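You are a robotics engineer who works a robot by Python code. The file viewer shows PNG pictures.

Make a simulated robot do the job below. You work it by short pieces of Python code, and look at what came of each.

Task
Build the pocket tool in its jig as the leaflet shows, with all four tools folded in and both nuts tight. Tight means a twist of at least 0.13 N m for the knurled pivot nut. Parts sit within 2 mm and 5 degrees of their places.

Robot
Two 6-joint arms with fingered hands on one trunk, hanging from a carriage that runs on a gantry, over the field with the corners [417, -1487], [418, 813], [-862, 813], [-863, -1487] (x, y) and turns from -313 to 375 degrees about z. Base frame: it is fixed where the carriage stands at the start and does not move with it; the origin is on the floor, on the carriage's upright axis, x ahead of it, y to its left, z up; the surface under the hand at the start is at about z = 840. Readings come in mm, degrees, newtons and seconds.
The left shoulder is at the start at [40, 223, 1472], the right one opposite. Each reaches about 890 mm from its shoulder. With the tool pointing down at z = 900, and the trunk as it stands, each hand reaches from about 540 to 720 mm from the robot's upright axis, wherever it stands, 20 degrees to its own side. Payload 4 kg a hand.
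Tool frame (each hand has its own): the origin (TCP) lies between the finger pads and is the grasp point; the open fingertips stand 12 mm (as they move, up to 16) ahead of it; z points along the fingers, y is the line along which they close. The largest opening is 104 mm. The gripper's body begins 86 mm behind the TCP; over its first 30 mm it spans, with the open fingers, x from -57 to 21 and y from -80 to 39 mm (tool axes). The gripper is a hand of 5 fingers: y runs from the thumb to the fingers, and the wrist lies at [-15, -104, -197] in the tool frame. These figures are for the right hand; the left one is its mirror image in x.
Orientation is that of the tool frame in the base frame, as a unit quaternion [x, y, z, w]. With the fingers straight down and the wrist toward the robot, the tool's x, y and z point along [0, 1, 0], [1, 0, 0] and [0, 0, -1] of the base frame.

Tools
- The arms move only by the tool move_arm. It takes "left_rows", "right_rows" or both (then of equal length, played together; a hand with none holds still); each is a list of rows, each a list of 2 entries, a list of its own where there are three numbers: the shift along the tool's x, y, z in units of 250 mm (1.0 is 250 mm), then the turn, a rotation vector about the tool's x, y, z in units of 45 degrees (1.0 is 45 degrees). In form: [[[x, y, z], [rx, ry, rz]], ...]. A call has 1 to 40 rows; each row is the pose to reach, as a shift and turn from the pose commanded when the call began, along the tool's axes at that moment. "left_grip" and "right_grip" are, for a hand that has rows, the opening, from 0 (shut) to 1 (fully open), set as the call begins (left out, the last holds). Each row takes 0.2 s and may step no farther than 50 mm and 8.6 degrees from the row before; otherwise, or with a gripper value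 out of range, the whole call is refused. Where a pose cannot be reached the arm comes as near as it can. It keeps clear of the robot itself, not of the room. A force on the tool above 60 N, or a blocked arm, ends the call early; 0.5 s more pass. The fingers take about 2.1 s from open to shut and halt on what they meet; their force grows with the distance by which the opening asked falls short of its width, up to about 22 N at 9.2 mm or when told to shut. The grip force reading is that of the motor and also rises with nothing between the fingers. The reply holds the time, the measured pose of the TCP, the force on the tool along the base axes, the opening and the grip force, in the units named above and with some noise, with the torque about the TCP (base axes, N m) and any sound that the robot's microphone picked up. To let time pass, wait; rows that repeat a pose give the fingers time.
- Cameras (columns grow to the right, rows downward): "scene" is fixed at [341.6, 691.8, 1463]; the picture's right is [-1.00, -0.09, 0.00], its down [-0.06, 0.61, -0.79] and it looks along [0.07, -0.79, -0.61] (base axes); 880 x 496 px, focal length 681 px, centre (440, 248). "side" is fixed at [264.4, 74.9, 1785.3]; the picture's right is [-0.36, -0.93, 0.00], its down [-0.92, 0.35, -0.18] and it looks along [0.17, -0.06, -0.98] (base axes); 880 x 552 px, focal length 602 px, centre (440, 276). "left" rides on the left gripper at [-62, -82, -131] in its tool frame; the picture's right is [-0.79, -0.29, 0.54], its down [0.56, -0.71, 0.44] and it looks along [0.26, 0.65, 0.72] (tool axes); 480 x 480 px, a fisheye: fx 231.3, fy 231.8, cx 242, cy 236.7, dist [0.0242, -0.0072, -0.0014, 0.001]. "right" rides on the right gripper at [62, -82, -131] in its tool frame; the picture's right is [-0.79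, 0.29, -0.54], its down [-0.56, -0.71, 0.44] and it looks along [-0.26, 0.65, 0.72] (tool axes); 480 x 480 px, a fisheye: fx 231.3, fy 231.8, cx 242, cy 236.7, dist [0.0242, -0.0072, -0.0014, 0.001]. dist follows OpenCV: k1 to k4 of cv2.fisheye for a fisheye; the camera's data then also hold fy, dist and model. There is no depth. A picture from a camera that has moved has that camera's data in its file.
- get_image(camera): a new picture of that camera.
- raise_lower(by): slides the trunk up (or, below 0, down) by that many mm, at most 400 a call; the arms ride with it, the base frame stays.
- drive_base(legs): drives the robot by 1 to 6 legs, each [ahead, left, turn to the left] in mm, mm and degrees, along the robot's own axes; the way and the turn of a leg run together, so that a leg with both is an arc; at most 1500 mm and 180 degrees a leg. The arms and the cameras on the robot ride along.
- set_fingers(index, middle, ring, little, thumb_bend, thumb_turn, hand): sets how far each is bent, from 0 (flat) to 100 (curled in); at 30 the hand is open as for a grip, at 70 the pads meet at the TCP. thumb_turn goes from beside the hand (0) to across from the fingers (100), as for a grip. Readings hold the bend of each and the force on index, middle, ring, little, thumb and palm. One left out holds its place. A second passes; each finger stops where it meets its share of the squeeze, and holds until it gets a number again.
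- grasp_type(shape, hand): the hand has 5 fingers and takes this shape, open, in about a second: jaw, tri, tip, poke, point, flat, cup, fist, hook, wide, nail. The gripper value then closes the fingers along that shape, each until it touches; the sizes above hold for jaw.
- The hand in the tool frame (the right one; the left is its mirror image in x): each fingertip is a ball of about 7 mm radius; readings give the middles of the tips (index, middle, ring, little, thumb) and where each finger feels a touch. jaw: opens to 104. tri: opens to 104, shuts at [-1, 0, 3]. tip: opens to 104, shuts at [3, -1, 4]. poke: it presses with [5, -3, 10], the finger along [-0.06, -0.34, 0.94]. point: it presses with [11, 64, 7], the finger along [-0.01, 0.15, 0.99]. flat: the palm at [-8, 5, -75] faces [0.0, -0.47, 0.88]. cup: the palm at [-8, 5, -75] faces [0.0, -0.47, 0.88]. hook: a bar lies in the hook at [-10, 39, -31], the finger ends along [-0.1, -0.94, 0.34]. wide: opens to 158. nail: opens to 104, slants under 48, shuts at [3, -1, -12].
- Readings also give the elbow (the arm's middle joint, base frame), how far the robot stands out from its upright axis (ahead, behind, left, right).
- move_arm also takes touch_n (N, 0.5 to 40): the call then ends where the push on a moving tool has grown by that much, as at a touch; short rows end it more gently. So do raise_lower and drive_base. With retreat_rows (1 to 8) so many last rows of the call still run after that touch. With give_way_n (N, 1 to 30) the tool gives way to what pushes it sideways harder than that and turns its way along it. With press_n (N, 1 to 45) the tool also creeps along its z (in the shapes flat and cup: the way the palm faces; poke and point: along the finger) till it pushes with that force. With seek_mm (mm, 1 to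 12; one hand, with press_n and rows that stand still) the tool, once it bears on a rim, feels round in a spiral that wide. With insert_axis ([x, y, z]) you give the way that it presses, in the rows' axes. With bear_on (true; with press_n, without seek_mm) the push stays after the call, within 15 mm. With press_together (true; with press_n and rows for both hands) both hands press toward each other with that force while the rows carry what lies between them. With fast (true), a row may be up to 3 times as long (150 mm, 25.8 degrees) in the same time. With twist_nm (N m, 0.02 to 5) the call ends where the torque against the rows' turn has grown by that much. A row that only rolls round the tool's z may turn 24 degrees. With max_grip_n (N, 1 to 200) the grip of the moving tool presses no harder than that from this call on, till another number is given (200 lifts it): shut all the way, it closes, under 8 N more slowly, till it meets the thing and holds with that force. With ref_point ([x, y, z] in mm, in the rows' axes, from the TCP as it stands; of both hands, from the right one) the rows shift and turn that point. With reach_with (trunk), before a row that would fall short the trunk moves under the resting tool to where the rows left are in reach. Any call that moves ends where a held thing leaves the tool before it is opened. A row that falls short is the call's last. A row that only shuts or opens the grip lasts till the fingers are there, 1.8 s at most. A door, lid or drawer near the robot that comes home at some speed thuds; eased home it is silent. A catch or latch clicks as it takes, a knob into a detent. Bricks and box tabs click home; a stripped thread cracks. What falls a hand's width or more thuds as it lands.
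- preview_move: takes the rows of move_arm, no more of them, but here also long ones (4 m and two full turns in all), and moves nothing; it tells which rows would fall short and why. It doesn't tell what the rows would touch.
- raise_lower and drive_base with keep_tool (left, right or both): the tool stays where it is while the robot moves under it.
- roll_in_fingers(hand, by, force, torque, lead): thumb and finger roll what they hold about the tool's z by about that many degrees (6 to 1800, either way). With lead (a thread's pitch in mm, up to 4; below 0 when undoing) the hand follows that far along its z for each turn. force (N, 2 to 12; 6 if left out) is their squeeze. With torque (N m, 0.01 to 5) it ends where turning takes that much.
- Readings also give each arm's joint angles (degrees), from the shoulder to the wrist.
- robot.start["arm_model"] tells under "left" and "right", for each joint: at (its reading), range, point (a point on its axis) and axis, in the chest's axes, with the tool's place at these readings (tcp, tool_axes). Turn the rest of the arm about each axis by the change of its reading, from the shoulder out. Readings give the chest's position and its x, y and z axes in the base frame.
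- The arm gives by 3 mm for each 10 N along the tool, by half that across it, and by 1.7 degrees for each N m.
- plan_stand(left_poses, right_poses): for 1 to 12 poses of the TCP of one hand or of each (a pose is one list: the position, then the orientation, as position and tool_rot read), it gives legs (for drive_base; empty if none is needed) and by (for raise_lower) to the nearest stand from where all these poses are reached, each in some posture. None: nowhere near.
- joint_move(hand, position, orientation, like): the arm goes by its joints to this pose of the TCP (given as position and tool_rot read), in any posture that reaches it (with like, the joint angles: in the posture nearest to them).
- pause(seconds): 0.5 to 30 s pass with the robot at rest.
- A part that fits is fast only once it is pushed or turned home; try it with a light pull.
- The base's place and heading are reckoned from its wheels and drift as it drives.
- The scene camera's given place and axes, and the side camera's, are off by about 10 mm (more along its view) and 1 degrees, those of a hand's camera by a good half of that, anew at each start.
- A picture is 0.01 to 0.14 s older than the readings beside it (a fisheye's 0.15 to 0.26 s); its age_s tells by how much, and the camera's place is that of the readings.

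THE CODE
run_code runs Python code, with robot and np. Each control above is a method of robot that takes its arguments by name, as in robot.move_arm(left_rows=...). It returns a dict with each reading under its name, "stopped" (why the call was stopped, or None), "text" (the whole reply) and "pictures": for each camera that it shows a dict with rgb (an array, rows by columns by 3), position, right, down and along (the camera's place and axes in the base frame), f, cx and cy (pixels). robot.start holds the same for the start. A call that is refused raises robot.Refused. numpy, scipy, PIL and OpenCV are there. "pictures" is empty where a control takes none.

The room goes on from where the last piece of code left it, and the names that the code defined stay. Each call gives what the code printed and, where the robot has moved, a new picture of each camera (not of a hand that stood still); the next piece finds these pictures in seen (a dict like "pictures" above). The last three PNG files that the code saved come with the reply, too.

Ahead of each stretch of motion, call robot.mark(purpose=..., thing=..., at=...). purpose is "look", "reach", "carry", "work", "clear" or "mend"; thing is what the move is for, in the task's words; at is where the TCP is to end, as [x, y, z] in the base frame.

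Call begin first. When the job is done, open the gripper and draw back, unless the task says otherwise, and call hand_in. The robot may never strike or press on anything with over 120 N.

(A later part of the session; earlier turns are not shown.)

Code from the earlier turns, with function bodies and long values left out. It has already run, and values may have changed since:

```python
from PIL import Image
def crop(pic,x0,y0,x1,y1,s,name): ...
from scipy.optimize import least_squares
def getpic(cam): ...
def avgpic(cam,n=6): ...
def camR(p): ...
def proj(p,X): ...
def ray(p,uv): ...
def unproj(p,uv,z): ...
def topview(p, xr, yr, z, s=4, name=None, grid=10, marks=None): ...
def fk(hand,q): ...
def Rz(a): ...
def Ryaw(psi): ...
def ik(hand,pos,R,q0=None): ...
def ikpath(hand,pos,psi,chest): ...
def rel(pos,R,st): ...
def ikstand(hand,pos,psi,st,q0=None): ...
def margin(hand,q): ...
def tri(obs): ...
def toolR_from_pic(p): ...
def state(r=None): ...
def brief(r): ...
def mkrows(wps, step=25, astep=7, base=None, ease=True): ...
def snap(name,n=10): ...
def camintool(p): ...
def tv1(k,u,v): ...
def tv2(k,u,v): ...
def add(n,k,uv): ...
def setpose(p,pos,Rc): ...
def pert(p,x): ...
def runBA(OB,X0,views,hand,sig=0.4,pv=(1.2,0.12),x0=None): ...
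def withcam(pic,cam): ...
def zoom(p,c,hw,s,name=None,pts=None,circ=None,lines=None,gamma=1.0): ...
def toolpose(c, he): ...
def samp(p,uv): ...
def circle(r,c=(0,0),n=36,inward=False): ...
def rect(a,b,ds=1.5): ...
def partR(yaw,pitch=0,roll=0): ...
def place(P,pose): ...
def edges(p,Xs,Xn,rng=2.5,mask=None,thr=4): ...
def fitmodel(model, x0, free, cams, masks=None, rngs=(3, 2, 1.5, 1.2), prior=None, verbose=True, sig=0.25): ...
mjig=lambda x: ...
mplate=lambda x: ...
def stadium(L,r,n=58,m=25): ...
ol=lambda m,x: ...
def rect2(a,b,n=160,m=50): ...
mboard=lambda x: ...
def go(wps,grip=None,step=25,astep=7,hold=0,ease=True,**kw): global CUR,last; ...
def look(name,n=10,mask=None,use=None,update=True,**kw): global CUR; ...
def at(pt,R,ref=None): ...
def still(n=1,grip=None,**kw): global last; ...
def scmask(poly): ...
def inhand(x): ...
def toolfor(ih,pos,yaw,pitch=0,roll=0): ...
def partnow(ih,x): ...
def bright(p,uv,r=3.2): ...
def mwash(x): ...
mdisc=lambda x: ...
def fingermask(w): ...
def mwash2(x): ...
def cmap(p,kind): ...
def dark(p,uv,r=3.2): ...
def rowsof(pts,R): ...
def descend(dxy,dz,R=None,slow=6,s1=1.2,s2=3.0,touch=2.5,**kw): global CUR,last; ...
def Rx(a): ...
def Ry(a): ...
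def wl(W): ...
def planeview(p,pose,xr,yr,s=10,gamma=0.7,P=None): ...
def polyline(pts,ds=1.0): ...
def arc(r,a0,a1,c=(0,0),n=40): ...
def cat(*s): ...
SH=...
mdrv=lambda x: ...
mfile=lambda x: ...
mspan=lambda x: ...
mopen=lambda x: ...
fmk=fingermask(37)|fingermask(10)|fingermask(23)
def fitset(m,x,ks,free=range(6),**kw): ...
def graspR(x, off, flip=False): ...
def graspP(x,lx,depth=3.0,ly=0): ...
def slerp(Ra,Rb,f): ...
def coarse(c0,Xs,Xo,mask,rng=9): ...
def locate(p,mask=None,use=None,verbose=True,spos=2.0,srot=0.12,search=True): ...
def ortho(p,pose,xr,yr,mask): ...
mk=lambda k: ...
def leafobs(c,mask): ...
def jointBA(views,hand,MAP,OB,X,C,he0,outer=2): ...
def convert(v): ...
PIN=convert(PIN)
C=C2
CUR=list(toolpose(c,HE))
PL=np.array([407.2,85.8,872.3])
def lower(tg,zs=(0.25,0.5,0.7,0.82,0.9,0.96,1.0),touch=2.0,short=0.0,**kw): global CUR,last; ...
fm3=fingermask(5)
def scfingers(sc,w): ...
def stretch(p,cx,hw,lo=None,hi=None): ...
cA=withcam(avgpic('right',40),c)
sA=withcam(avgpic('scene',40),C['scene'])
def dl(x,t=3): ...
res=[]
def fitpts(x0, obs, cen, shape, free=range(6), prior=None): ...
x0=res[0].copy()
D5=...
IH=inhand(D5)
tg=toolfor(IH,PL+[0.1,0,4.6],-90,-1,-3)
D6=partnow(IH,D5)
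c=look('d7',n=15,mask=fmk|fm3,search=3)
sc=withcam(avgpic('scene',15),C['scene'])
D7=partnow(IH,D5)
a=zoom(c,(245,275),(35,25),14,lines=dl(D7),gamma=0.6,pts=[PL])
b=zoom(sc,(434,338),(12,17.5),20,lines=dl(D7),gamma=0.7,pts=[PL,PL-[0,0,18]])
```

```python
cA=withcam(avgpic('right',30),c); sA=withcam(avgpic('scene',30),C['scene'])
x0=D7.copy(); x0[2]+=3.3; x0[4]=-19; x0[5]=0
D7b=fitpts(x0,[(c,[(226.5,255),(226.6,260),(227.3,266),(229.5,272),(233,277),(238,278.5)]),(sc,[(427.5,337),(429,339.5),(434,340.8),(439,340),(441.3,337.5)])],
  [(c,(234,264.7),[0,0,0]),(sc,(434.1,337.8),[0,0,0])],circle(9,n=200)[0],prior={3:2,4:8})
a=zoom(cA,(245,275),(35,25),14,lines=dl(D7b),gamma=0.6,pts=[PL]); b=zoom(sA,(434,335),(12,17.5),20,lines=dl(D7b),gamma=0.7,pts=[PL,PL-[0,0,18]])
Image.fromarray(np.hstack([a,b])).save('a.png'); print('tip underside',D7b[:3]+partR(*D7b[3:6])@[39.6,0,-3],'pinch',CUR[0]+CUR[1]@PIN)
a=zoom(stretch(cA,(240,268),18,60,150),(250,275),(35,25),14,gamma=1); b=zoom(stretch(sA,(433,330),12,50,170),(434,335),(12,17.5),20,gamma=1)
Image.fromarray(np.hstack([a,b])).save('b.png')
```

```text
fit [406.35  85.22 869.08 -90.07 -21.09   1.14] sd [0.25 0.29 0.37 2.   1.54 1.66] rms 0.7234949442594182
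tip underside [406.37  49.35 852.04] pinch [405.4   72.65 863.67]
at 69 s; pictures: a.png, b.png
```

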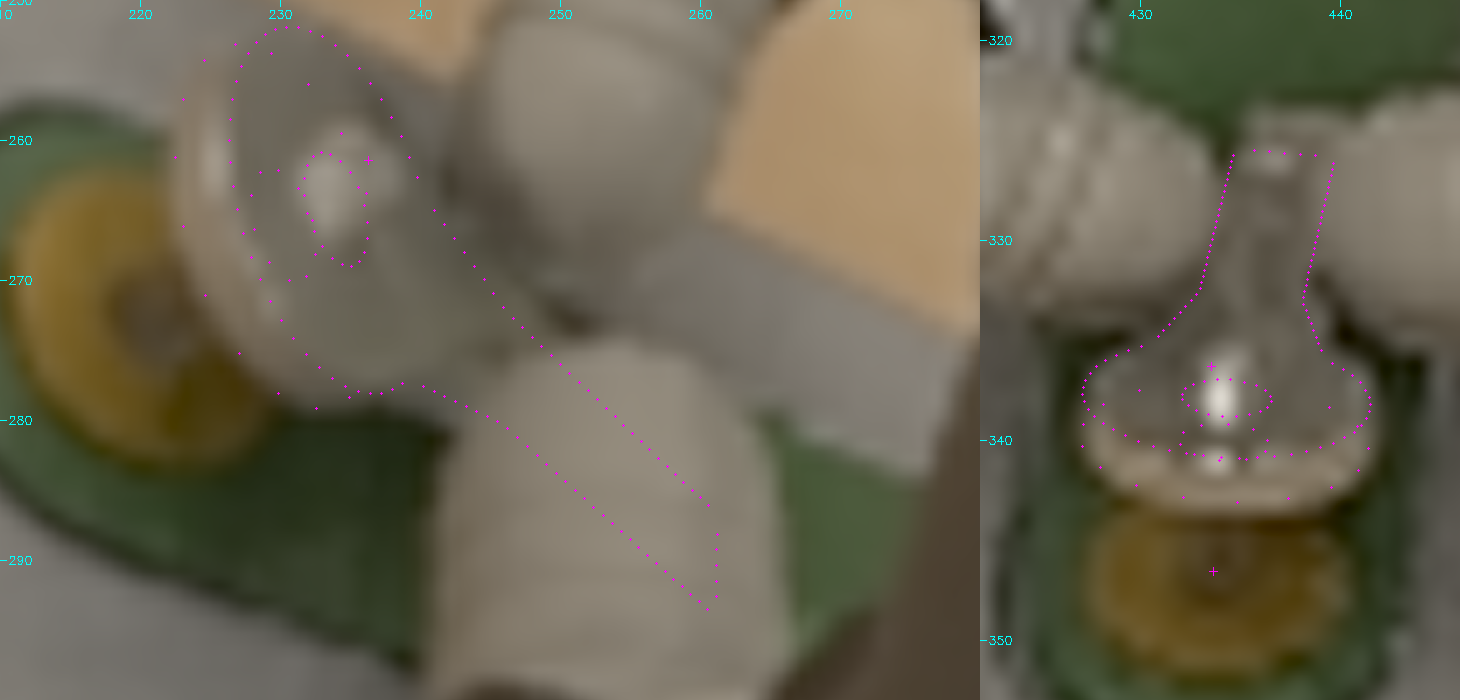

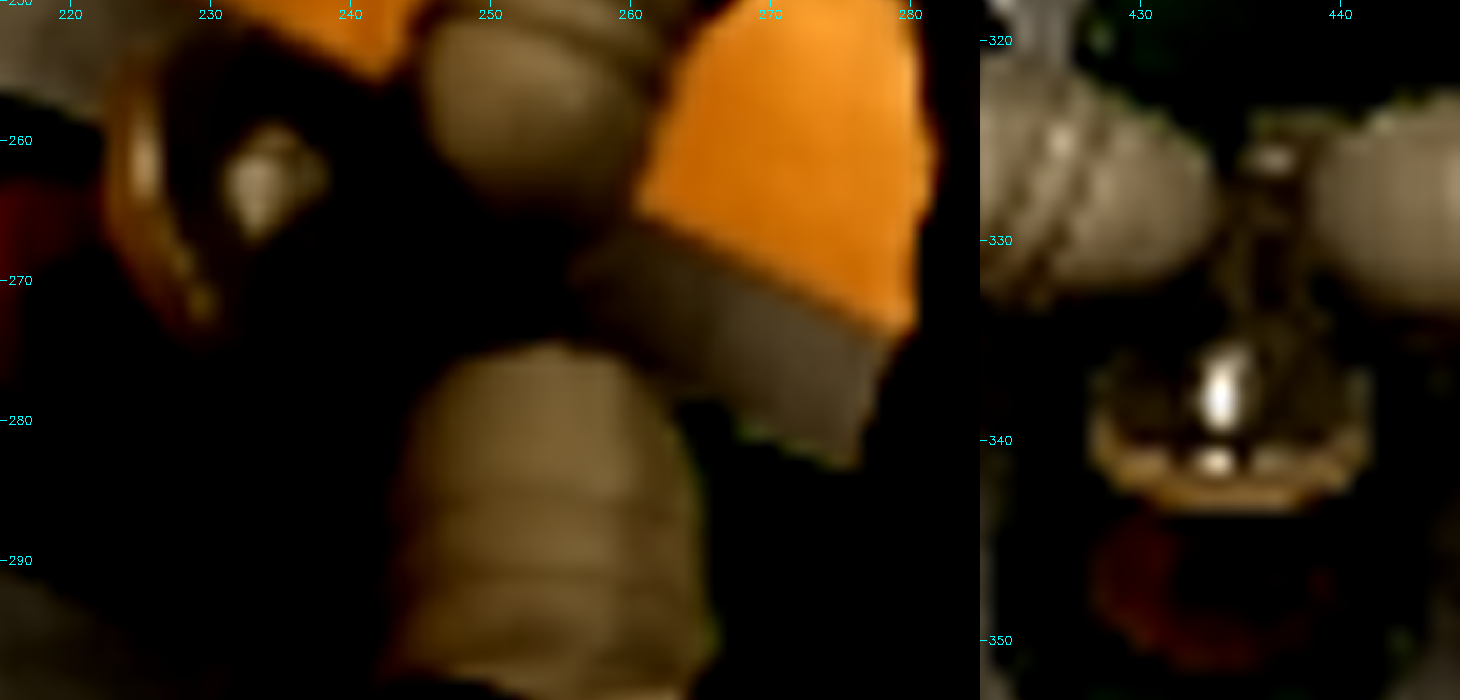

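```python
descend((0.2,0.0),9,touch=4,slow=9,s1=1.0)
c=look('d8',n=15,mask=fmk|fm3,search=3)
sc=withcam(avgpic('scene',15),C['scene'])
D8=partnow(IH,D5); print(D8,'pinch',CUR[0]+CUR[1]@PIN)
a=zoom(c,(245,275),(35,25),14,gamma=0.6,pts=[PL]); b=zoom(sc,(434,338),(12,17.5),20,gamma=0.7,pts=[PL,PL-[0,0,18]])
Image.fromarray(np.hstack([a,b])).save('a.png')
```

```text
t 71.0 pos [409.1  67.4 858.2] rpy [ -1.73  -9.39 -11.75] F [1.3, 0.6, 0.7]  T [0.0, 0.03, -0.04] w 3.9 gf 5.6 ff [7.3, 0.0, 0.0, 0.0, 4.8, 0.0] stopped stopped in row 6 (right hand): the force on the tool changed by as much as was asked; the commanded pose now lies on the row's line, as far along as the tool got
   tips [7.0, 7.0, -12.0] [-0.4, -12.4, -12.9] q [-19.3, 12.0, 0.0, 90.2, -9.4, -26.9, 26.0]
   >> right joints allow a turn about the tool's z of: [160.0, -180.0]
   >> stopped in row 6 (right hand): the force on the tool changed by as much as was asked; the commanded pose now lies on the row's line, as far along as the tool got
   rows 10 touch [[8.5, 2.5, -5.7], None, None, None, [5.5, -8.1, -4.6]]
loc d [ 1.62  0.97 -0.27  0.03  0.07  0.08] sd [0.23 0.22 0.23] n 657 med 0.16 tool [407.4   66.44 859.22] [ -1.85  -9.28 -11.72]
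   seen - expected [ 0.23 -0.24  7.88] [ 0.1  -0.12  0.03]
[407.53  85.41 864.39 -90.03  -1.25  -3.27] pinch [405.81  72.4  862.55]
at 71 s; pictures: scene, side, a.png
```

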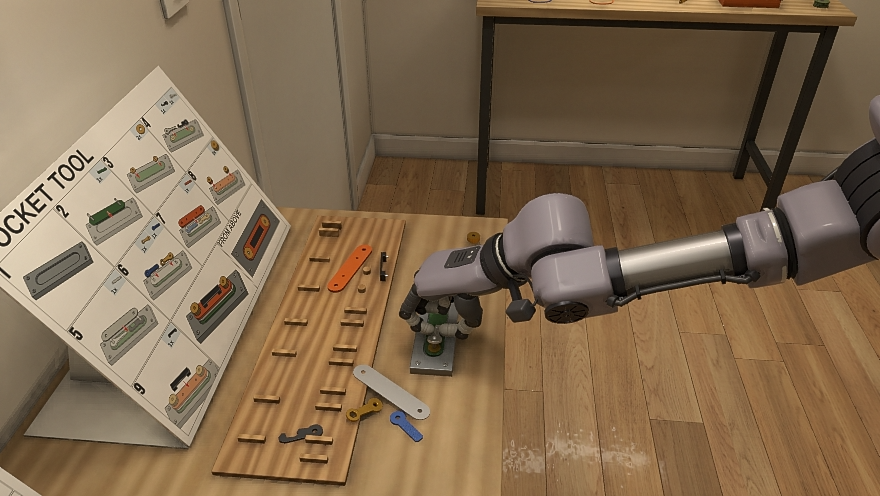

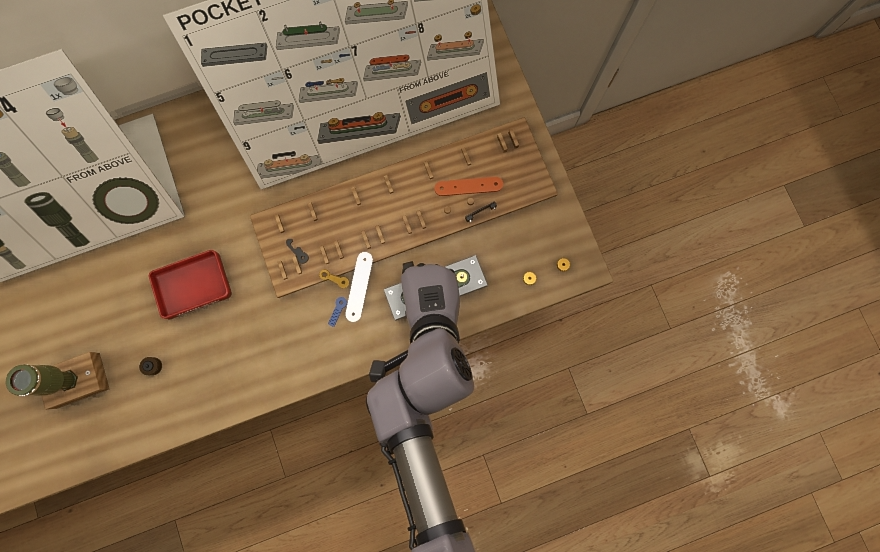

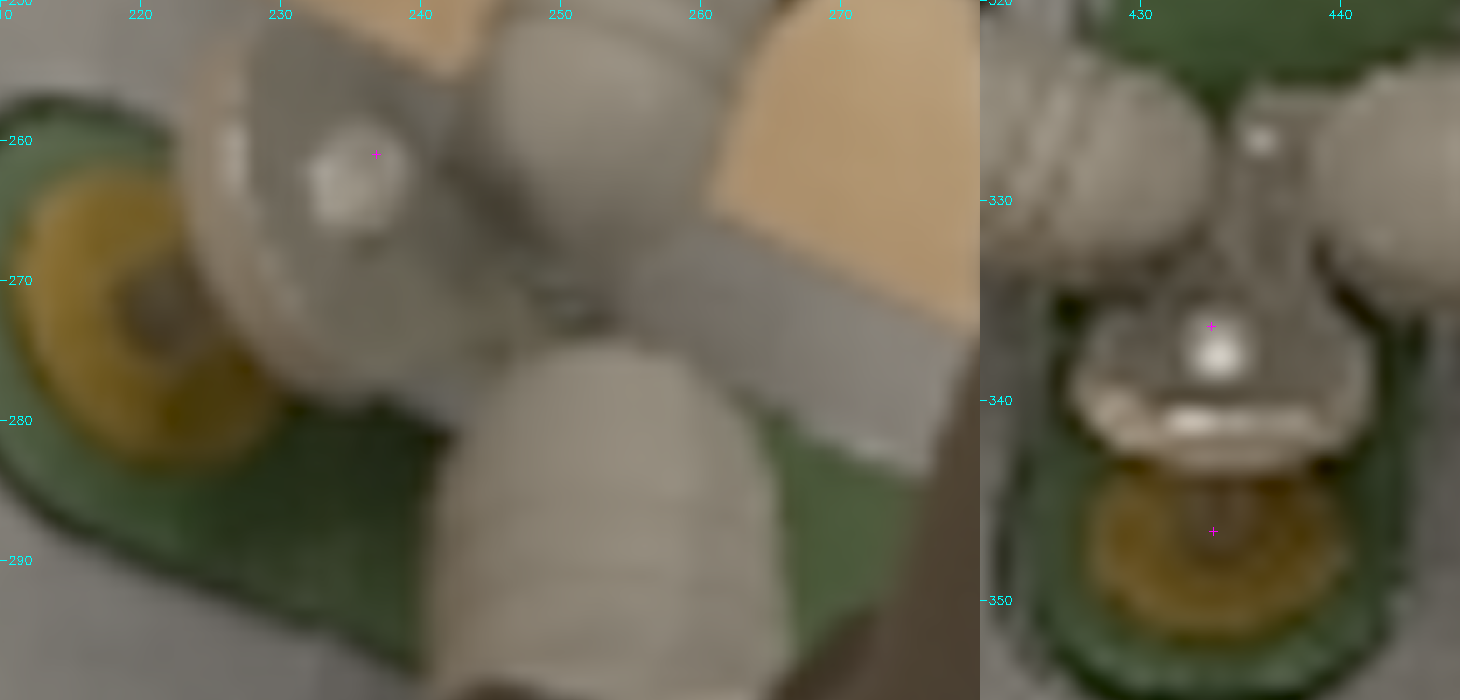

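```python
robot.mark(purpose='mend',thing='screwdriver',at=[407,67,859])
still(3,grip=0.11)
c=look('d9',n=15,mask=fmk|fm3,search=3)
sc=withcam(avgpic('scene',15),C['scene'])
a=zoom(c,(240,275),(40,28),12.5,gamma=0.6,pts=[PL]); b=zoom(sc,(434,338),(12,17.5),20,gamma=0.7,pts=[PL,PL-[0,0,18]])
Image.fromarray(np.hstack([a,b])).save('a.png')
```

```text
t 72.6 pos [407.5  67.3 859. ] rpy [ -1.73  -9.39 -11.75] F [-0.8, -0.2, -0.2] [0.5, -0.06, 0.36] T [0.0, -0.02, -0.01] w 10.7 gf 0.0 ff [0.0, 0.0, 0.1, 0.0, 0.1, 0.0] stopped None
   tips [7.4, 11.6, -10.8] [0.1, -13.6, -13.2] q [-19.4, 12.0, 0.0, 90.2, -9.5, -26.8, 26.0]
   >> right joints allow a turn about the tool's z of: [160.0, -180.0]
   touch None
loc d [-0.69 -0.8  -0.09 -0.01  0.04  0.07] sd [0.23 0.21 0.23] n 659 med 0.14 tool [406.85  66.5  858.7 ] [ -1.87  -9.2  -11.69]
   seen - expected [-0.55  0.05 -0.52] [0.   0.08 0.03]
at 73 s; pictures: scene, right, side, a.png
```

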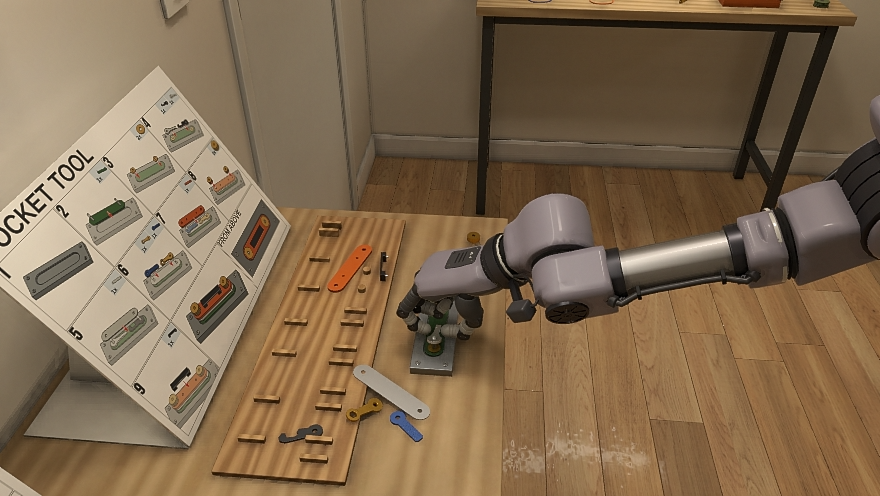

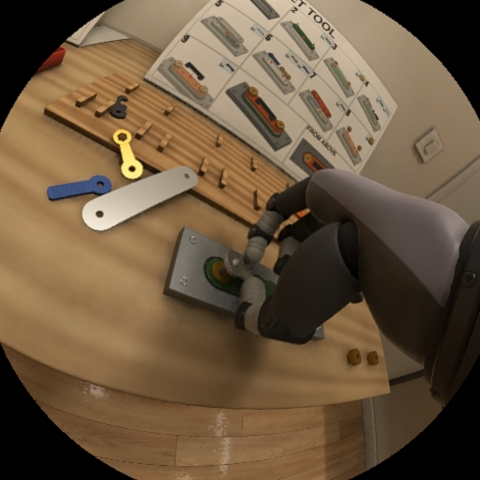

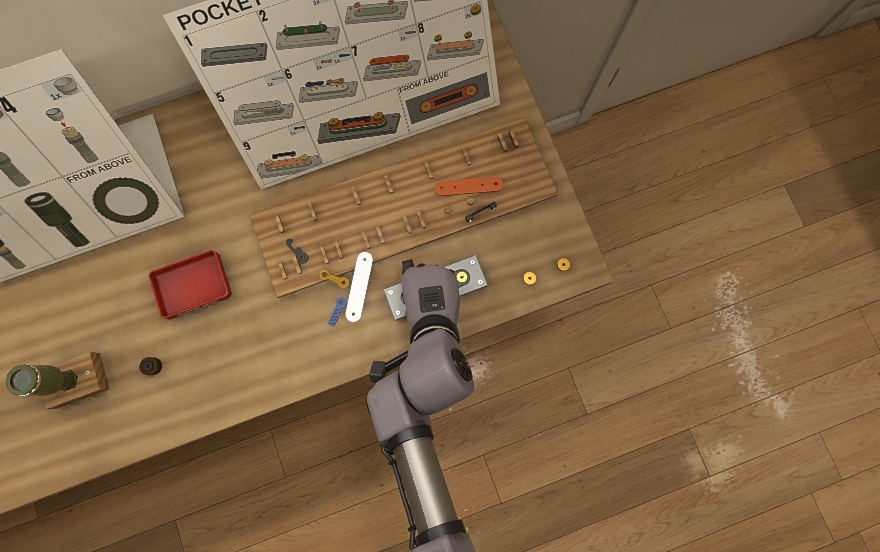

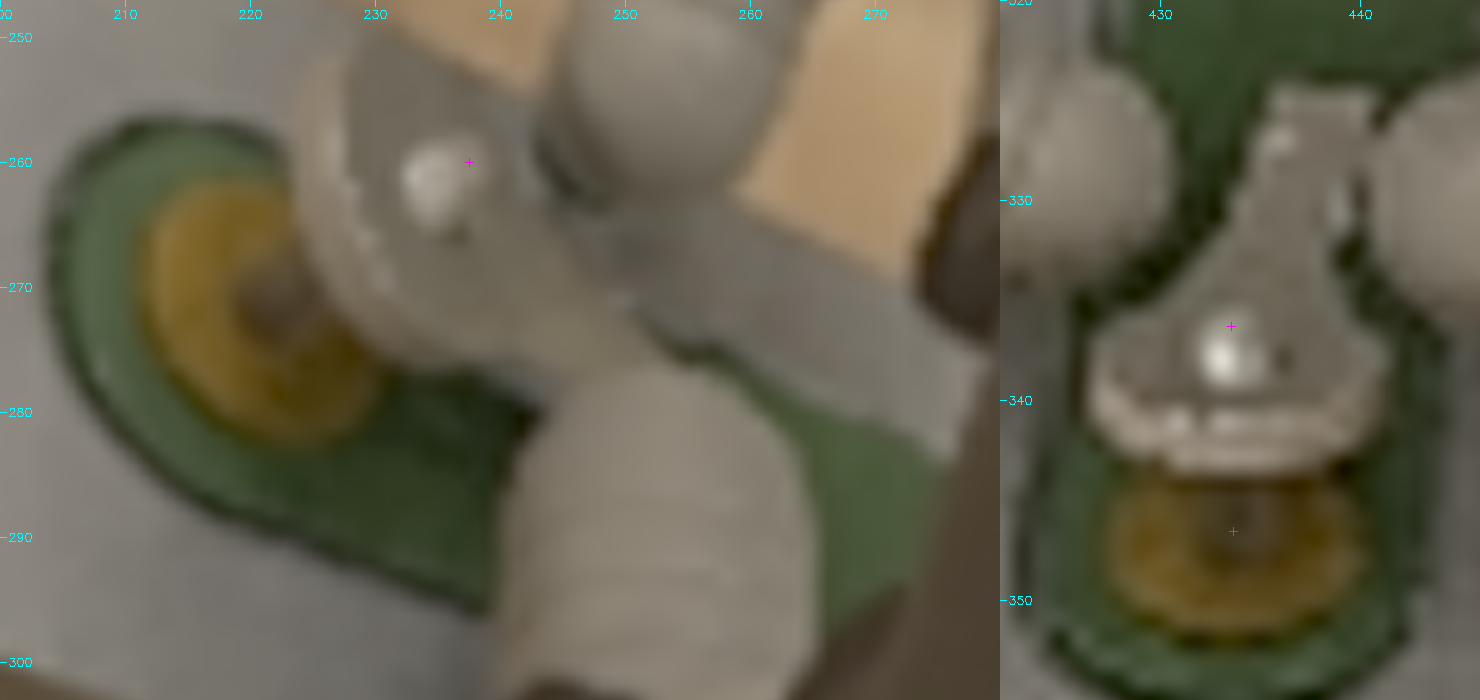

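```python
Rp=Ryaw(-12)
tg=at((407.0,87.0,875.5),Rp)
robot.mark(purpose='mend',thing='screwdriver',at=at((407,87,855),Rp)[0].round(0).tolist())
go([(CUR[0]+[0,0,12],slerp(CUR[1],Rp,0.3)),(tg[0]+[0,-4,6],Rp),(tg[0]+[0,0,4],Rp),tg],step=6,astep=4,hold=1)
c=look('d10',n=15,mask=fmk|fm3,search=3); print('pinch',CUR[0]+CUR[1]@PIN)
sc=withcam(avgpic('scene',15),C['scene'])
a=zoom(c,(240,275),(40,28),12.5,gamma=0.6,pts=[PL,CUR[0]+CUR[1]@PIN]); b=zoom(sc,(434,338),(14,17.5),20,gamma=0.7,pts=[PL,PL-[0,0,18],CUR[0]+CUR[1]@PIN])
Image.fromarray(np.hstack([a,b])).save('a.png')
```

```text
t 74.6 pos [408.6  83.1 870.4] rpy [  0.05  -0.48 -11.93] F [0.0, 0.6, -0.6]  T [-0.05, 0.0, -0.01] w 10.7 gf 0.1 ff [0.0, 0.0, 0.0, 0.1, 0.0, 0.0] stopped None
   tips [7.4, 11.6, -10.8] [0.1, -13.6, -13.2] q [-16.7, 12.0, 0.0, 96.3, 0.4, -43.3, 18.4]
   >> right joints allow a turn about the tool's z of: [160.0, -180.0]
loc d [ 1.27 -0.59 -0.07  0.03  0.01  0.04] sd [0.28 0.27 0.23] n 652 med 0.14 tool [407.66  81.58 872.31] [ -0.13  -0.39 -11.9 ]
   seen - expected [-0.36  0.3   0.72] [-0.21 -0.36  0.1 ]
pinch [406.61  87.31 876.19]
at 75 s; pictures: scene, right, side, a.png
```

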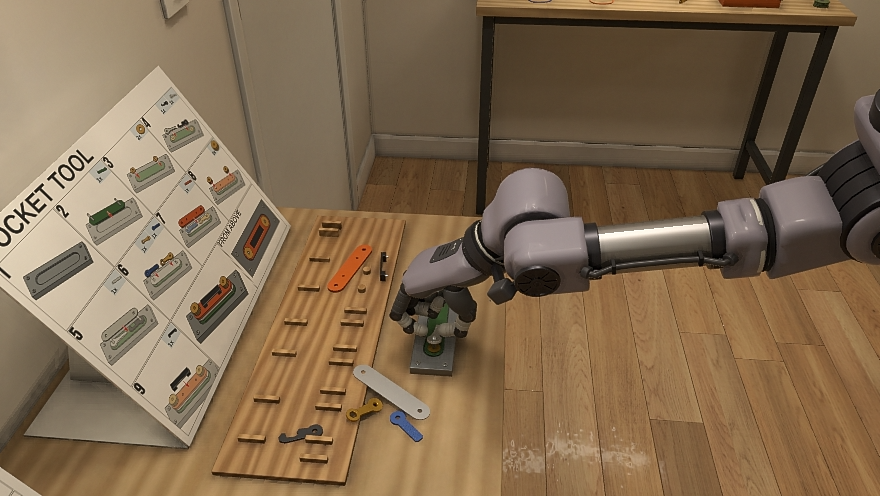

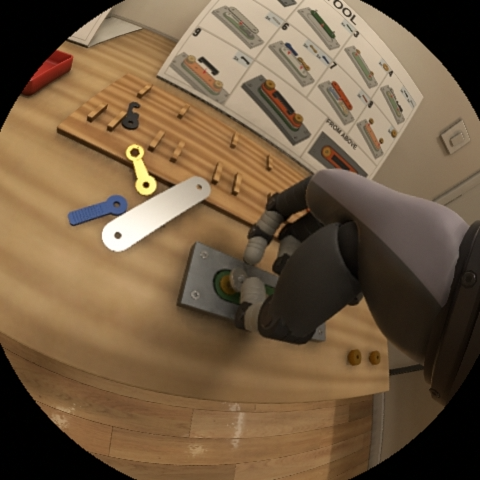

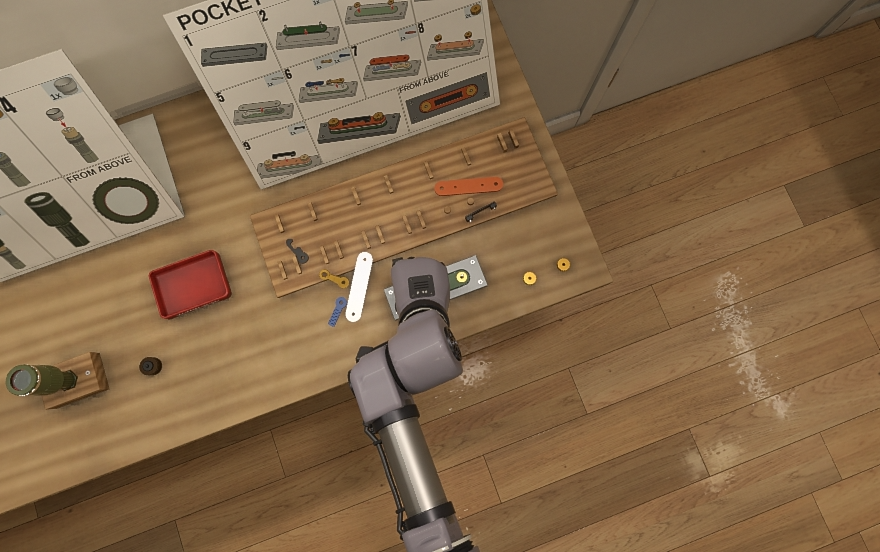

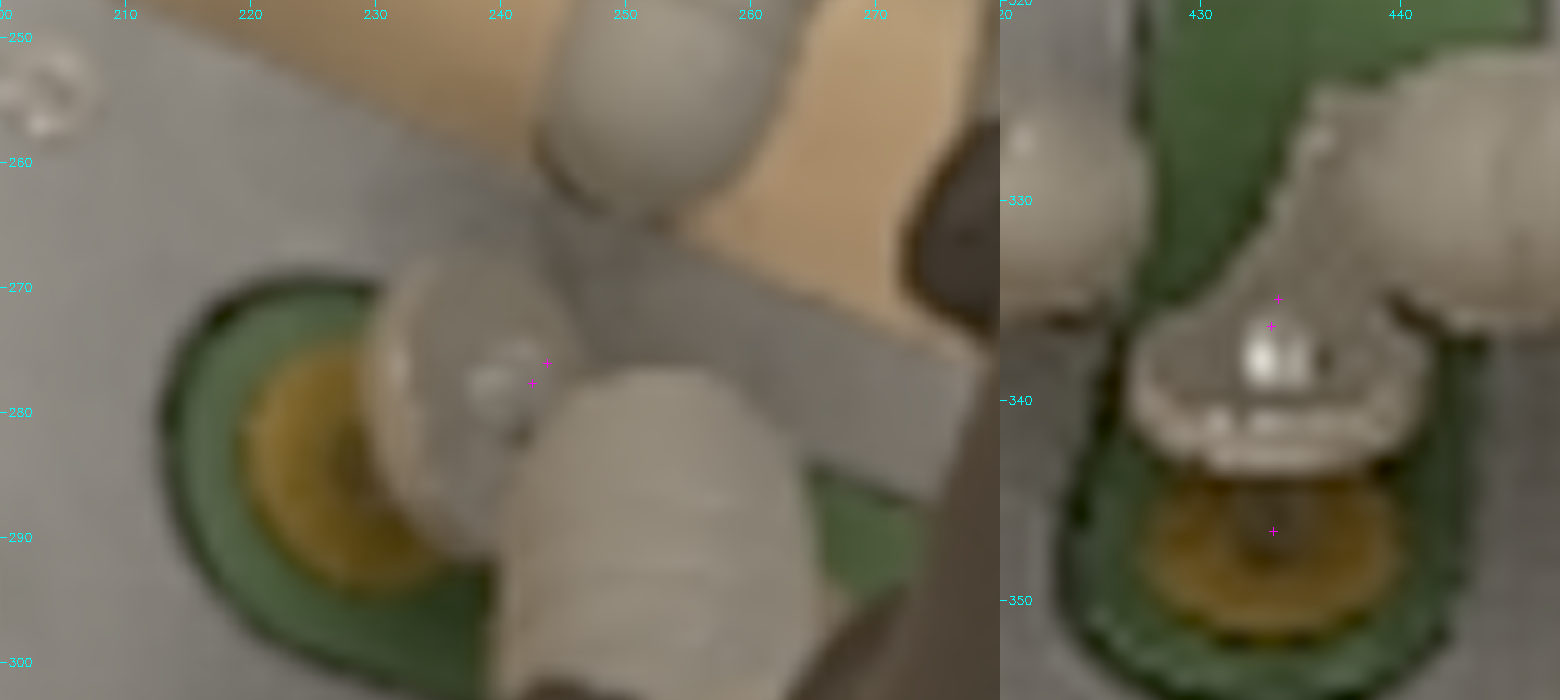

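```python
descend((-1.4,0.7),21,touch=3.5,slow=13,s1=1.3,s2=2.5)
c=look('d11',n=15,mask=fmk|fm3,search=3); print('pinch',CUR[0]+CUR[1]@PIN)
sc=withcam(avgpic('scene',15),C['scene'])
a=zoom(c,(245,275),(40,28),12.5,gamma=0.6,pts=[PL,CUR[0]+CUR[1]@PIN]); b=zoom(sc,(434,338),(14,17.5),20,gamma=0.7,pts=[PL,PL-[0,0,18],CUR[0]+CUR[1]@PIN])
Image.fromarray(np.hstack([a,b])).save('a.png')
```

```text
t 78.3 pos [408.6  83.5 850.1] rpy [  0.05  -0.48 -11.93] F [0.2, 0.1, 1.8]  T [0.04, 0.02, 0.0] w 11.4 gf 0.1 ff [1.1, 0.0, 0.1, 0.1, 1.0, 0.1] stopped None
   tips [7.2, 12.2, -11.8] [0.1, -13.6, -13.2] q [-15.7, 11.0, 0.0, 91.9, -0.3, -39.7, 18.0]
   >> right joints allow a turn about the tool's z of: [160.0, -170.0]
   rows 16 touch [[4.2, 6.6, -4.3], None, None, None, [5.2, -9.2, -5.2]]
loc d [ 0.03  1.29 -1.16  0.03  0.02 -0.05] sd [0.24 0.21 0.19] n 648 med 0.13 tool [407.22  82.26 851.52] [ -0.09  -0.44 -11.88]
   seen - expected [ 0.96 -0.02  0.21] [ 0.03 -0.06  0.02]
pinch [406.16  87.99 855.4 ]
at 82 s; pictures: scene, right, side, a.png
```

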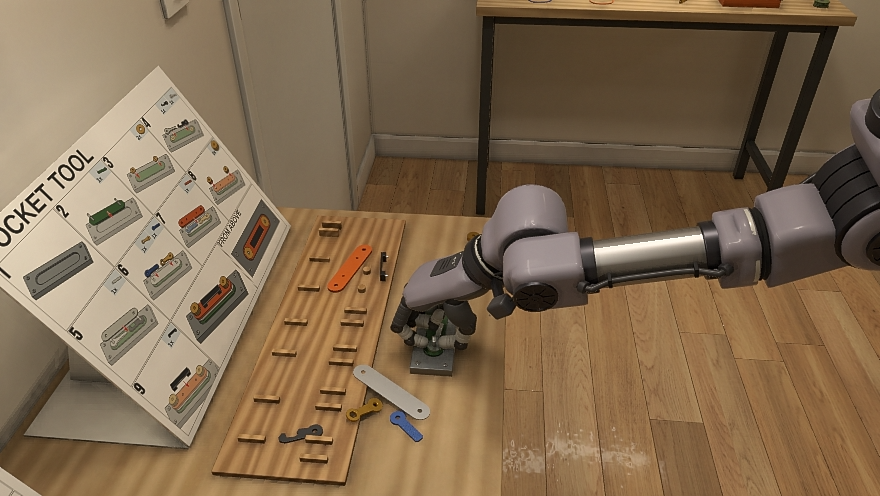

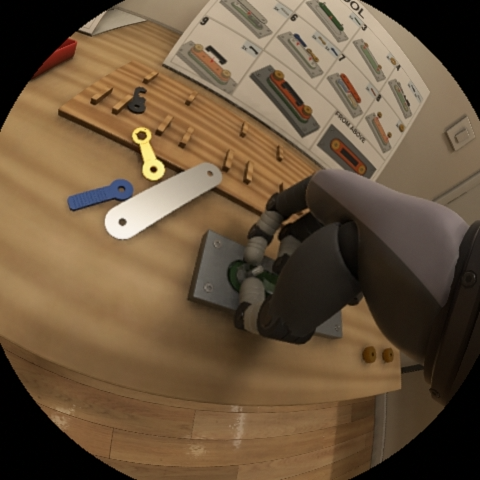

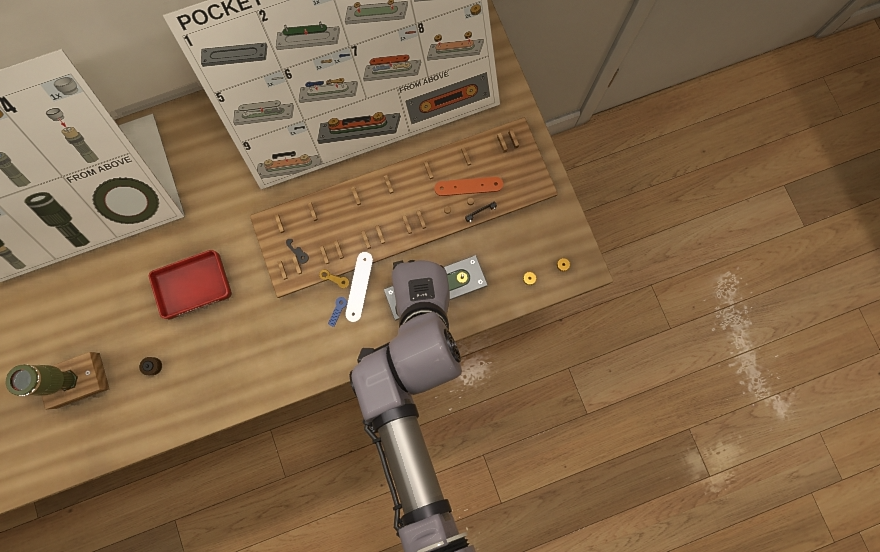

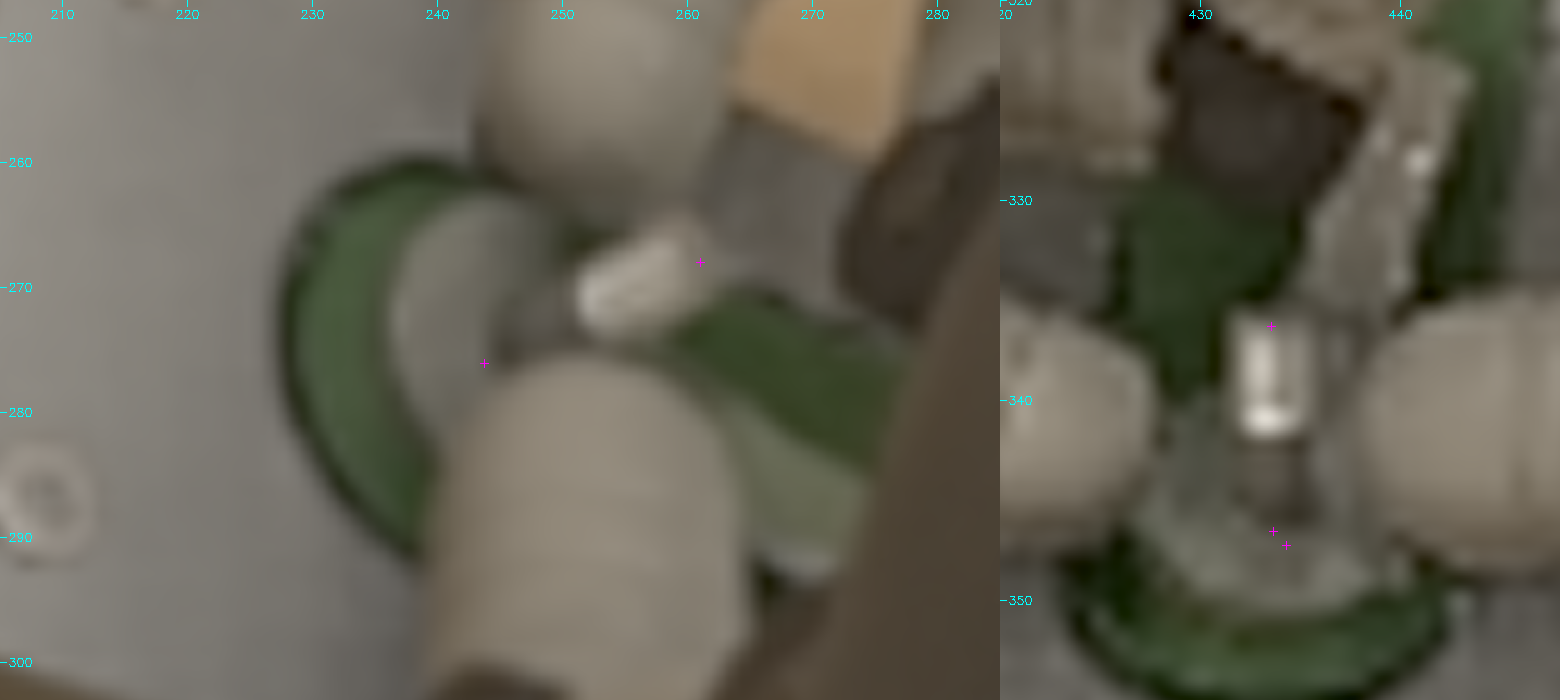

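```python
def yawscan(m,x,cams,masks,rng=np.arange(-14,14.1,0.5),sel=None):
    P,N=m(x); s=(P[:,0]>12) if sel is None else sel; out=[]
    for a in rng:
        y=x.copy(); y[3]+=a; t=0
        for cam,mk_ in zip(cams,masks):
            u=proj(cam,place(P[s],y)); n=proj(cam,place(P[s]+0.1*N[s],y))-u; n/=np.linalg.norm(n,axis=1,keepdims=True)
            ok=np.ones(len(u),bool) if mk_ is None else ~mk_[u[:,1].round().astype(int),u[:,0].round().astype(int)]
            t+=(np.linalg.norm(samp(cam,u+0.8*n)-samp(cam,u-0.8*n),axis=1)*ok).sum()
        out.append(t)
    return x[3]+rng[int(np.argmax(out))]
tip=unproj(sc,np.array([441.3,323.3]),856.5); print(tip,np.degrees(np.arctan2(tip[1]-86.5,tip[0]-407.3)))
x=np.array([407.3,86.5,857.1,-98,0,0]); x[3]=yawscan(mdrv,x,[c,sc],[fingermask(11),None],np.arange(-5,5.1,.5)); print(x)
a=zoom(c,(255,280),(40,28),12.5,gamma=0.6,lines=[ol(mdrv,x)]); b=zoom(sc,(434,336),(14,17.5),20,gamma=0.7,lines=[ol(mdrv,x)])
Image.fromarray(np.hstack([a,b])).save('a.png')
```

```text
[401.25  45.19 856.5 ] -98.3289138391834
[407.3  86.5 857.1 -98.5   0.    0. ]
at 82 s; pictures: a.png
```

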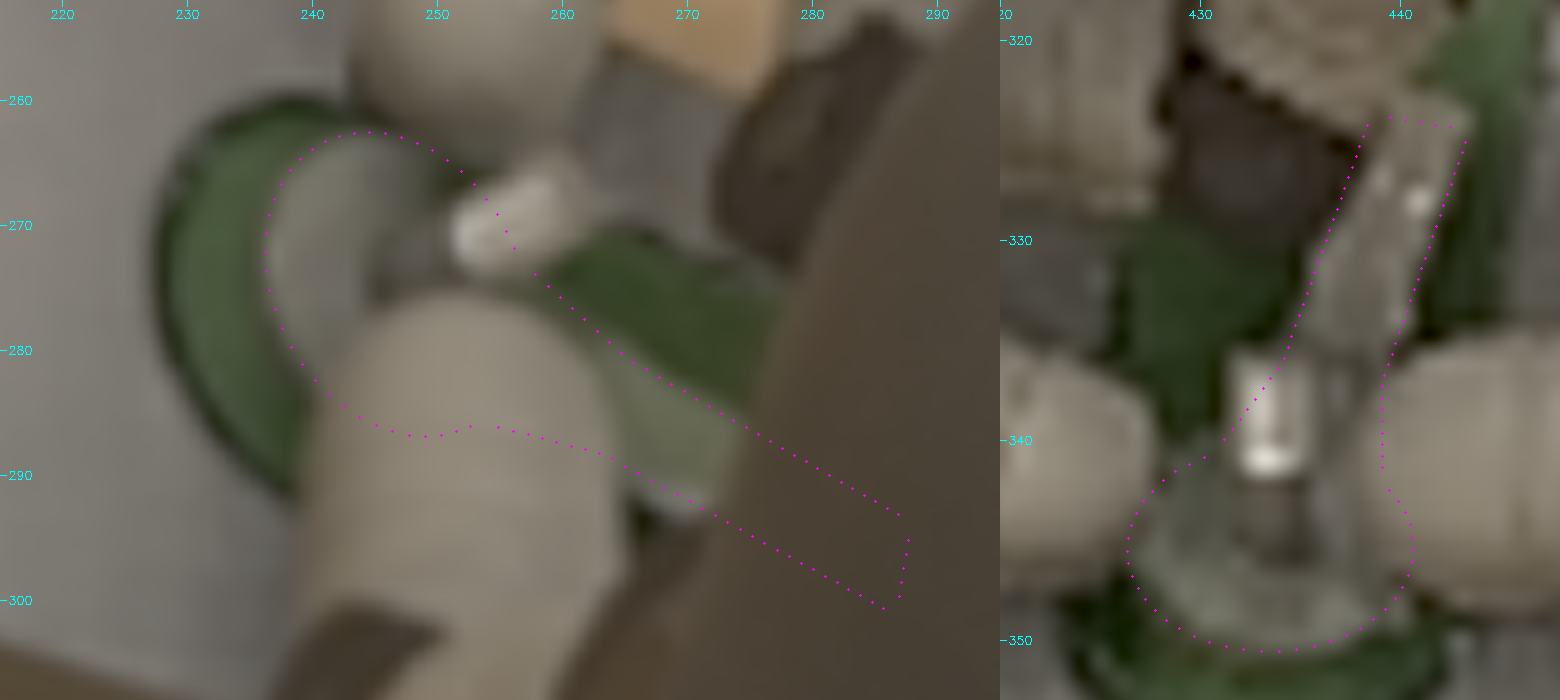

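```python
robot.mark(purpose='work',thing='screwdriver',at=[407,82,851])
still(2,grip=0.0,max_grip_n=3)
def about(pt,ang,n=1):
    pt=np.array(pt,float); return [(pt+Rz(ang*(i+1)/n)@(CUR[0]-pt),Rz(ang*(i+1)/n)@CUR[1]) for i in range(n)]
go(about((407.3,86.5,857),8.5,3),astep=3,ease=False,hold=1)
c=look('d12',n=15,mask=fmk|fm3,search=3); print('pinch',CUR[0]+CUR[1]@PIN)
sc=withcam(avgpic('scene',15),C['scene'])
x=np.array([407.3,86.5,857.1,-92,0,0]); x[3]=yawscan(mdrv,x,[c,sc],[fingermask(11),None],np.arange(-8,8.1,.5)); print(x)
a=zoom(c,(255,280),(40,28),12.5,gamma=0.6,lines=[ol(mdrv,x)]); b=zoom(sc,(434,336),(14,17.5),20,gamma=0.7,lines=[ol(mdrv,x)])
Image.fromarray(np.hstack([a,b])).save('a.png')
```

```text
t 83.1 pos [409.2  82.9 851.9] rpy [  0.05  -0.48 -11.93] F [1.5, -1.1, 0.9] [0.11, -0.3, 2.73] T [0.01, 0.01, -0.01] w 8.1 gf 3.0 ff [3.4, 0.1, 0.0, 0.0, 1.2, 0.1] stopped None
   tips [6.9, 10.2, -11.3] [0.9, -10.7, -13.2] q [-15.6, 11.0, 0.0, 91.8, -0.2, -39.7, 18.0]
   >> right joints allow a turn about the tool's z of: [160.0, -170.0]
   touch [[2.9, 5.1, -5.1], None, None, None, [2.9, -5.0, -13.5]]
t 83.9 pos [409.5  82.9 851.9] rpy [  0.05  -0.48 -11.86] F [1.6, -0.4, 0.4]  T [0.01, 0.02, -0.02] w 7.5 gf 2.5 ff [2.8, 0.1, 0.1, 0.0, 1.3, 0.1] stopped stopped in row 2 (right hand): the held thing left the tool; the commanded pose is now the measured one
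   tips [6.9, 10.2, -11.3] [-1.0, -10.5, -14.9] q [-15.6, 11.1, 0.0, 91.7, -0.1, -39.7, 17.8]
   >> right joints allow a turn about the tool's z of: [160.0, -170.0]
   >> stopped in row 2 (right hand): the held thing left the tool; the commanded pose is now the measured one
loc d [ 0.31  0.32  0.77 -0.03  0.04  0.07] sd [0.24 0.21 0.19] n 652 med 0.14 tool [408.32  82.19 851.34] [ -0.12  -0.44 -11.82]
   seen - expected [ 0.47 -0.11 -0.18] [-0.03  0.01 -8.44]
pinch [407.25  87.92 855.22]
[407.3  86.5 857.1 -93.5   0.    0. ]
at 84 s; pictures: scene, right, side, a.png
```

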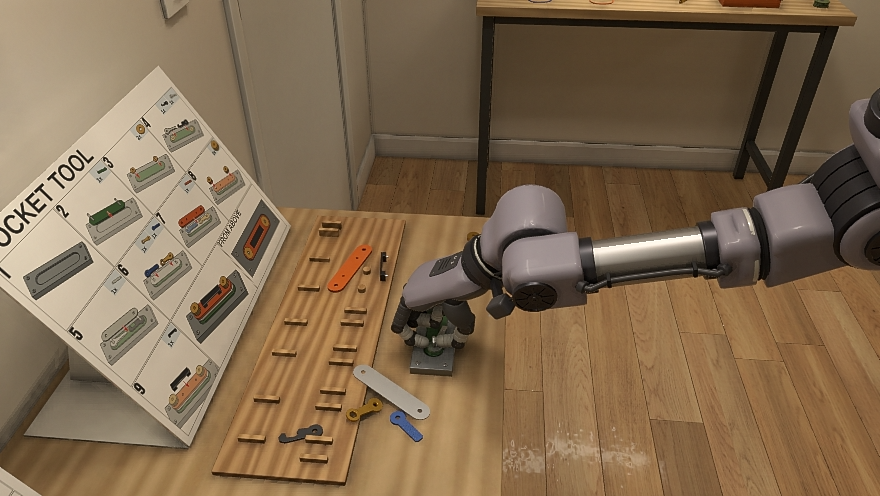

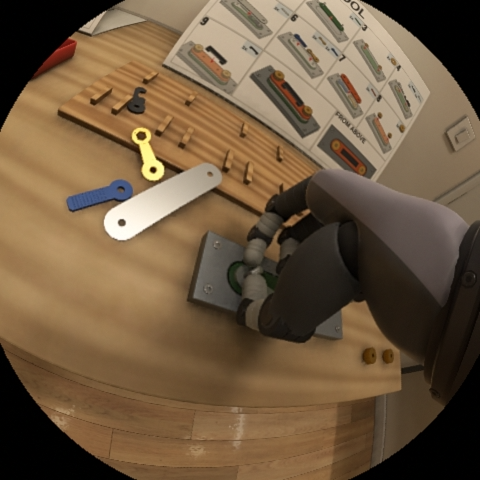

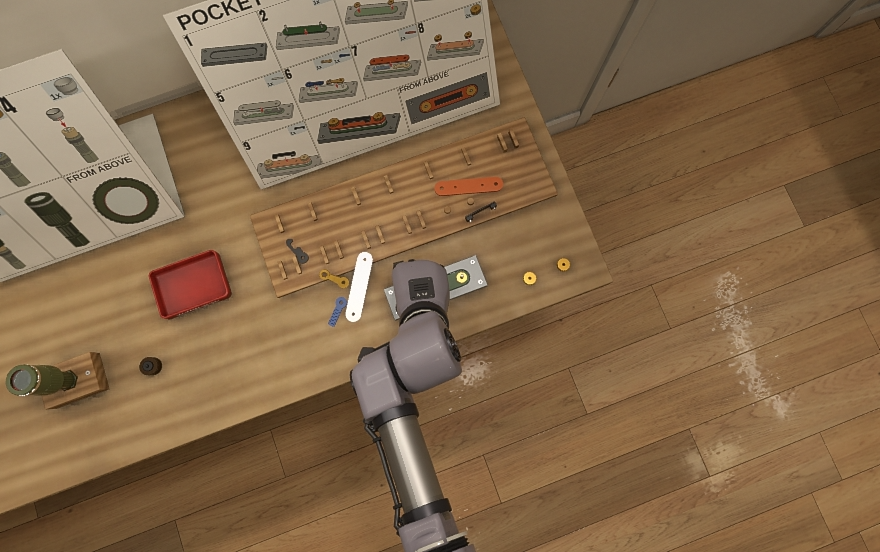

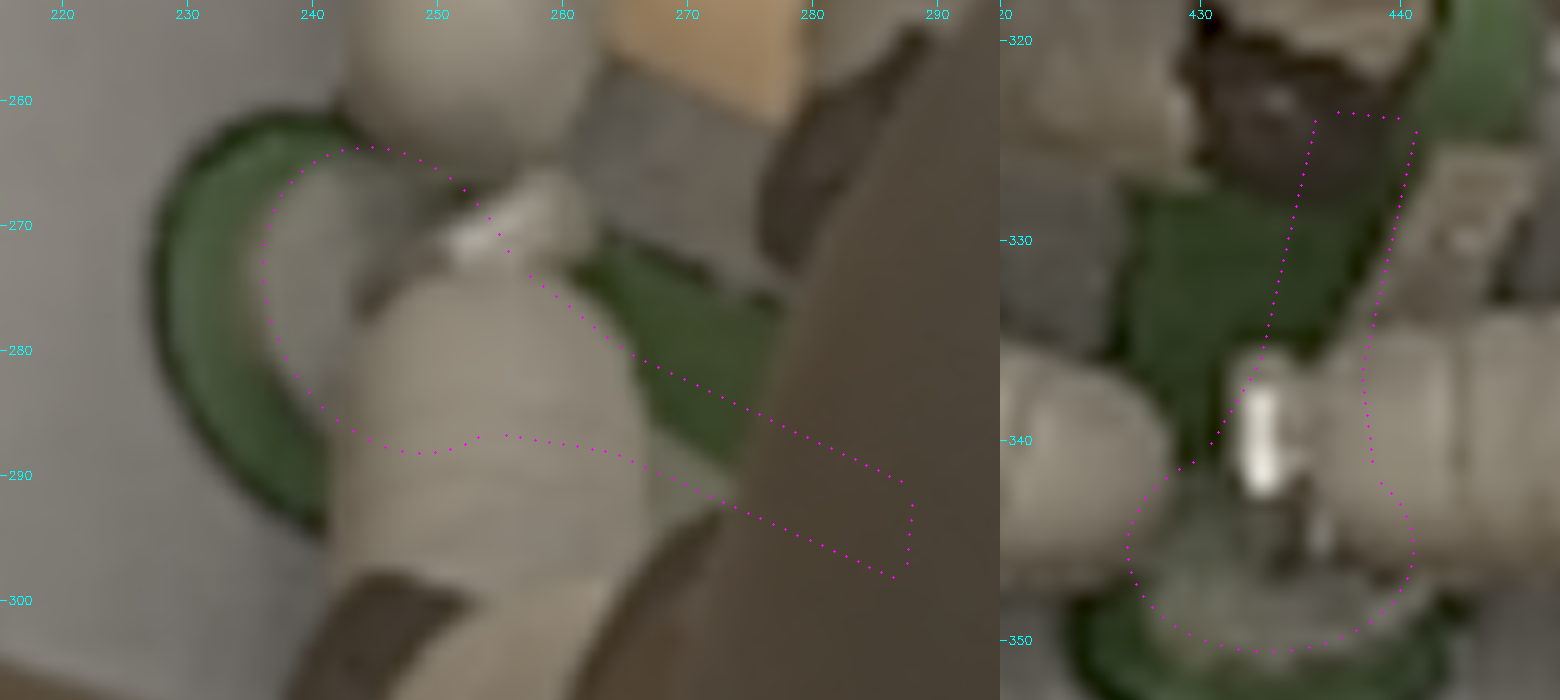

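```python
robot.mark(purpose='mend',thing='screwdriver',at=[407,54,849])
still(1,grip=0.21)
Rp=Ryaw(-13)
tg=at((406.0,60,853.2),Rp)
go([(CUR[0]+[0,0,5],CUR[1]),(tg[0]+[0,16,9],Rp),(tg[0]+[0,2,8],Rp)],step=7,ease=False)
c=look('d13',n=12,mask=fmk,search=3); print('pinch',CUR[0]+CUR[1]@PIN)
sc=withcam(avgpic('scene',12),C['scene'])
x=np.array([407.3,86.5,857.1,-103,-2.5,0]); x[3]=yawscan(mdrv,x,[c],[fingermask(22)],np.arange(-8,8.1,.5),sel=SH['driver'][0][:,0]>5); print(x)
a=zoom(c,(235,275),(45,32),11,gamma=0.6,lines=[ol(mdrv,x)]); b=zoom(sc,(434,334),(16,17.6),20,gamma=0.7,lines=[ol(mdrv,x)])
Image.fromarray(np.hstack([a,b])).save('a.png')
```

```text
t 85.6 pos [409.3  83.2 851.9] rpy [  0.05  -0.48 -11.86] F [0.2, -0.9, -0.4] [0.44, -0.08, 0.16] T [0.0, 0.0, 0.0] w 21.6 gf 0.1 ff [0.0, 0.0, 0.0, 0.1, 0.0, 0.0] stopped None
   tips [6.5, 16.8, -12.2] [-0.2, -19.2, -13.3] q [-15.6, 11.0, 0.0, 91.7, -0.2, -39.7, 17.8]
   >> right joints allow a turn about the tool's z of: [160.0, -170.0]
   touch None
t 87.1 pos [406.9  56.9 857.3] rpy [  0.11  -0.23 -12.91] F [0.6, -0.4, 0.2]  T [-0.03, 0.02, -0.03] w 22.0 gf 0.0 ff [0.1, 0.0, 0.0, 0.1, 0.0, 0.0] stopped None
   tips [6.5, 16.8, -12.2] [-0.2, -19.2, -13.3] q [-15.8, 15.0, 0.0, 91.8, 2.6, -40.0, 19.8]
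   >> right joints allow a turn about the tool's z of: [160.0, -170.0]
loc d [ 0.48 -0.94 -0.02 -0.04  0.08  0.14] sd [0.23 0.22 0.22] n 690 med 0.14 tool [406.57  56.2  856.7 ] [ -0.17  -0.17 -13.06]
   seen - expected [-0.35 -0.06 -0.6 ] [-0.2  -0.12 -0.06]
pinch [405.65  61.95 860.58]
[ 407.3   86.5  857.1 -107.    -2.5    0. ]
at 87 s; pictures: scene, right, side, a.png
```

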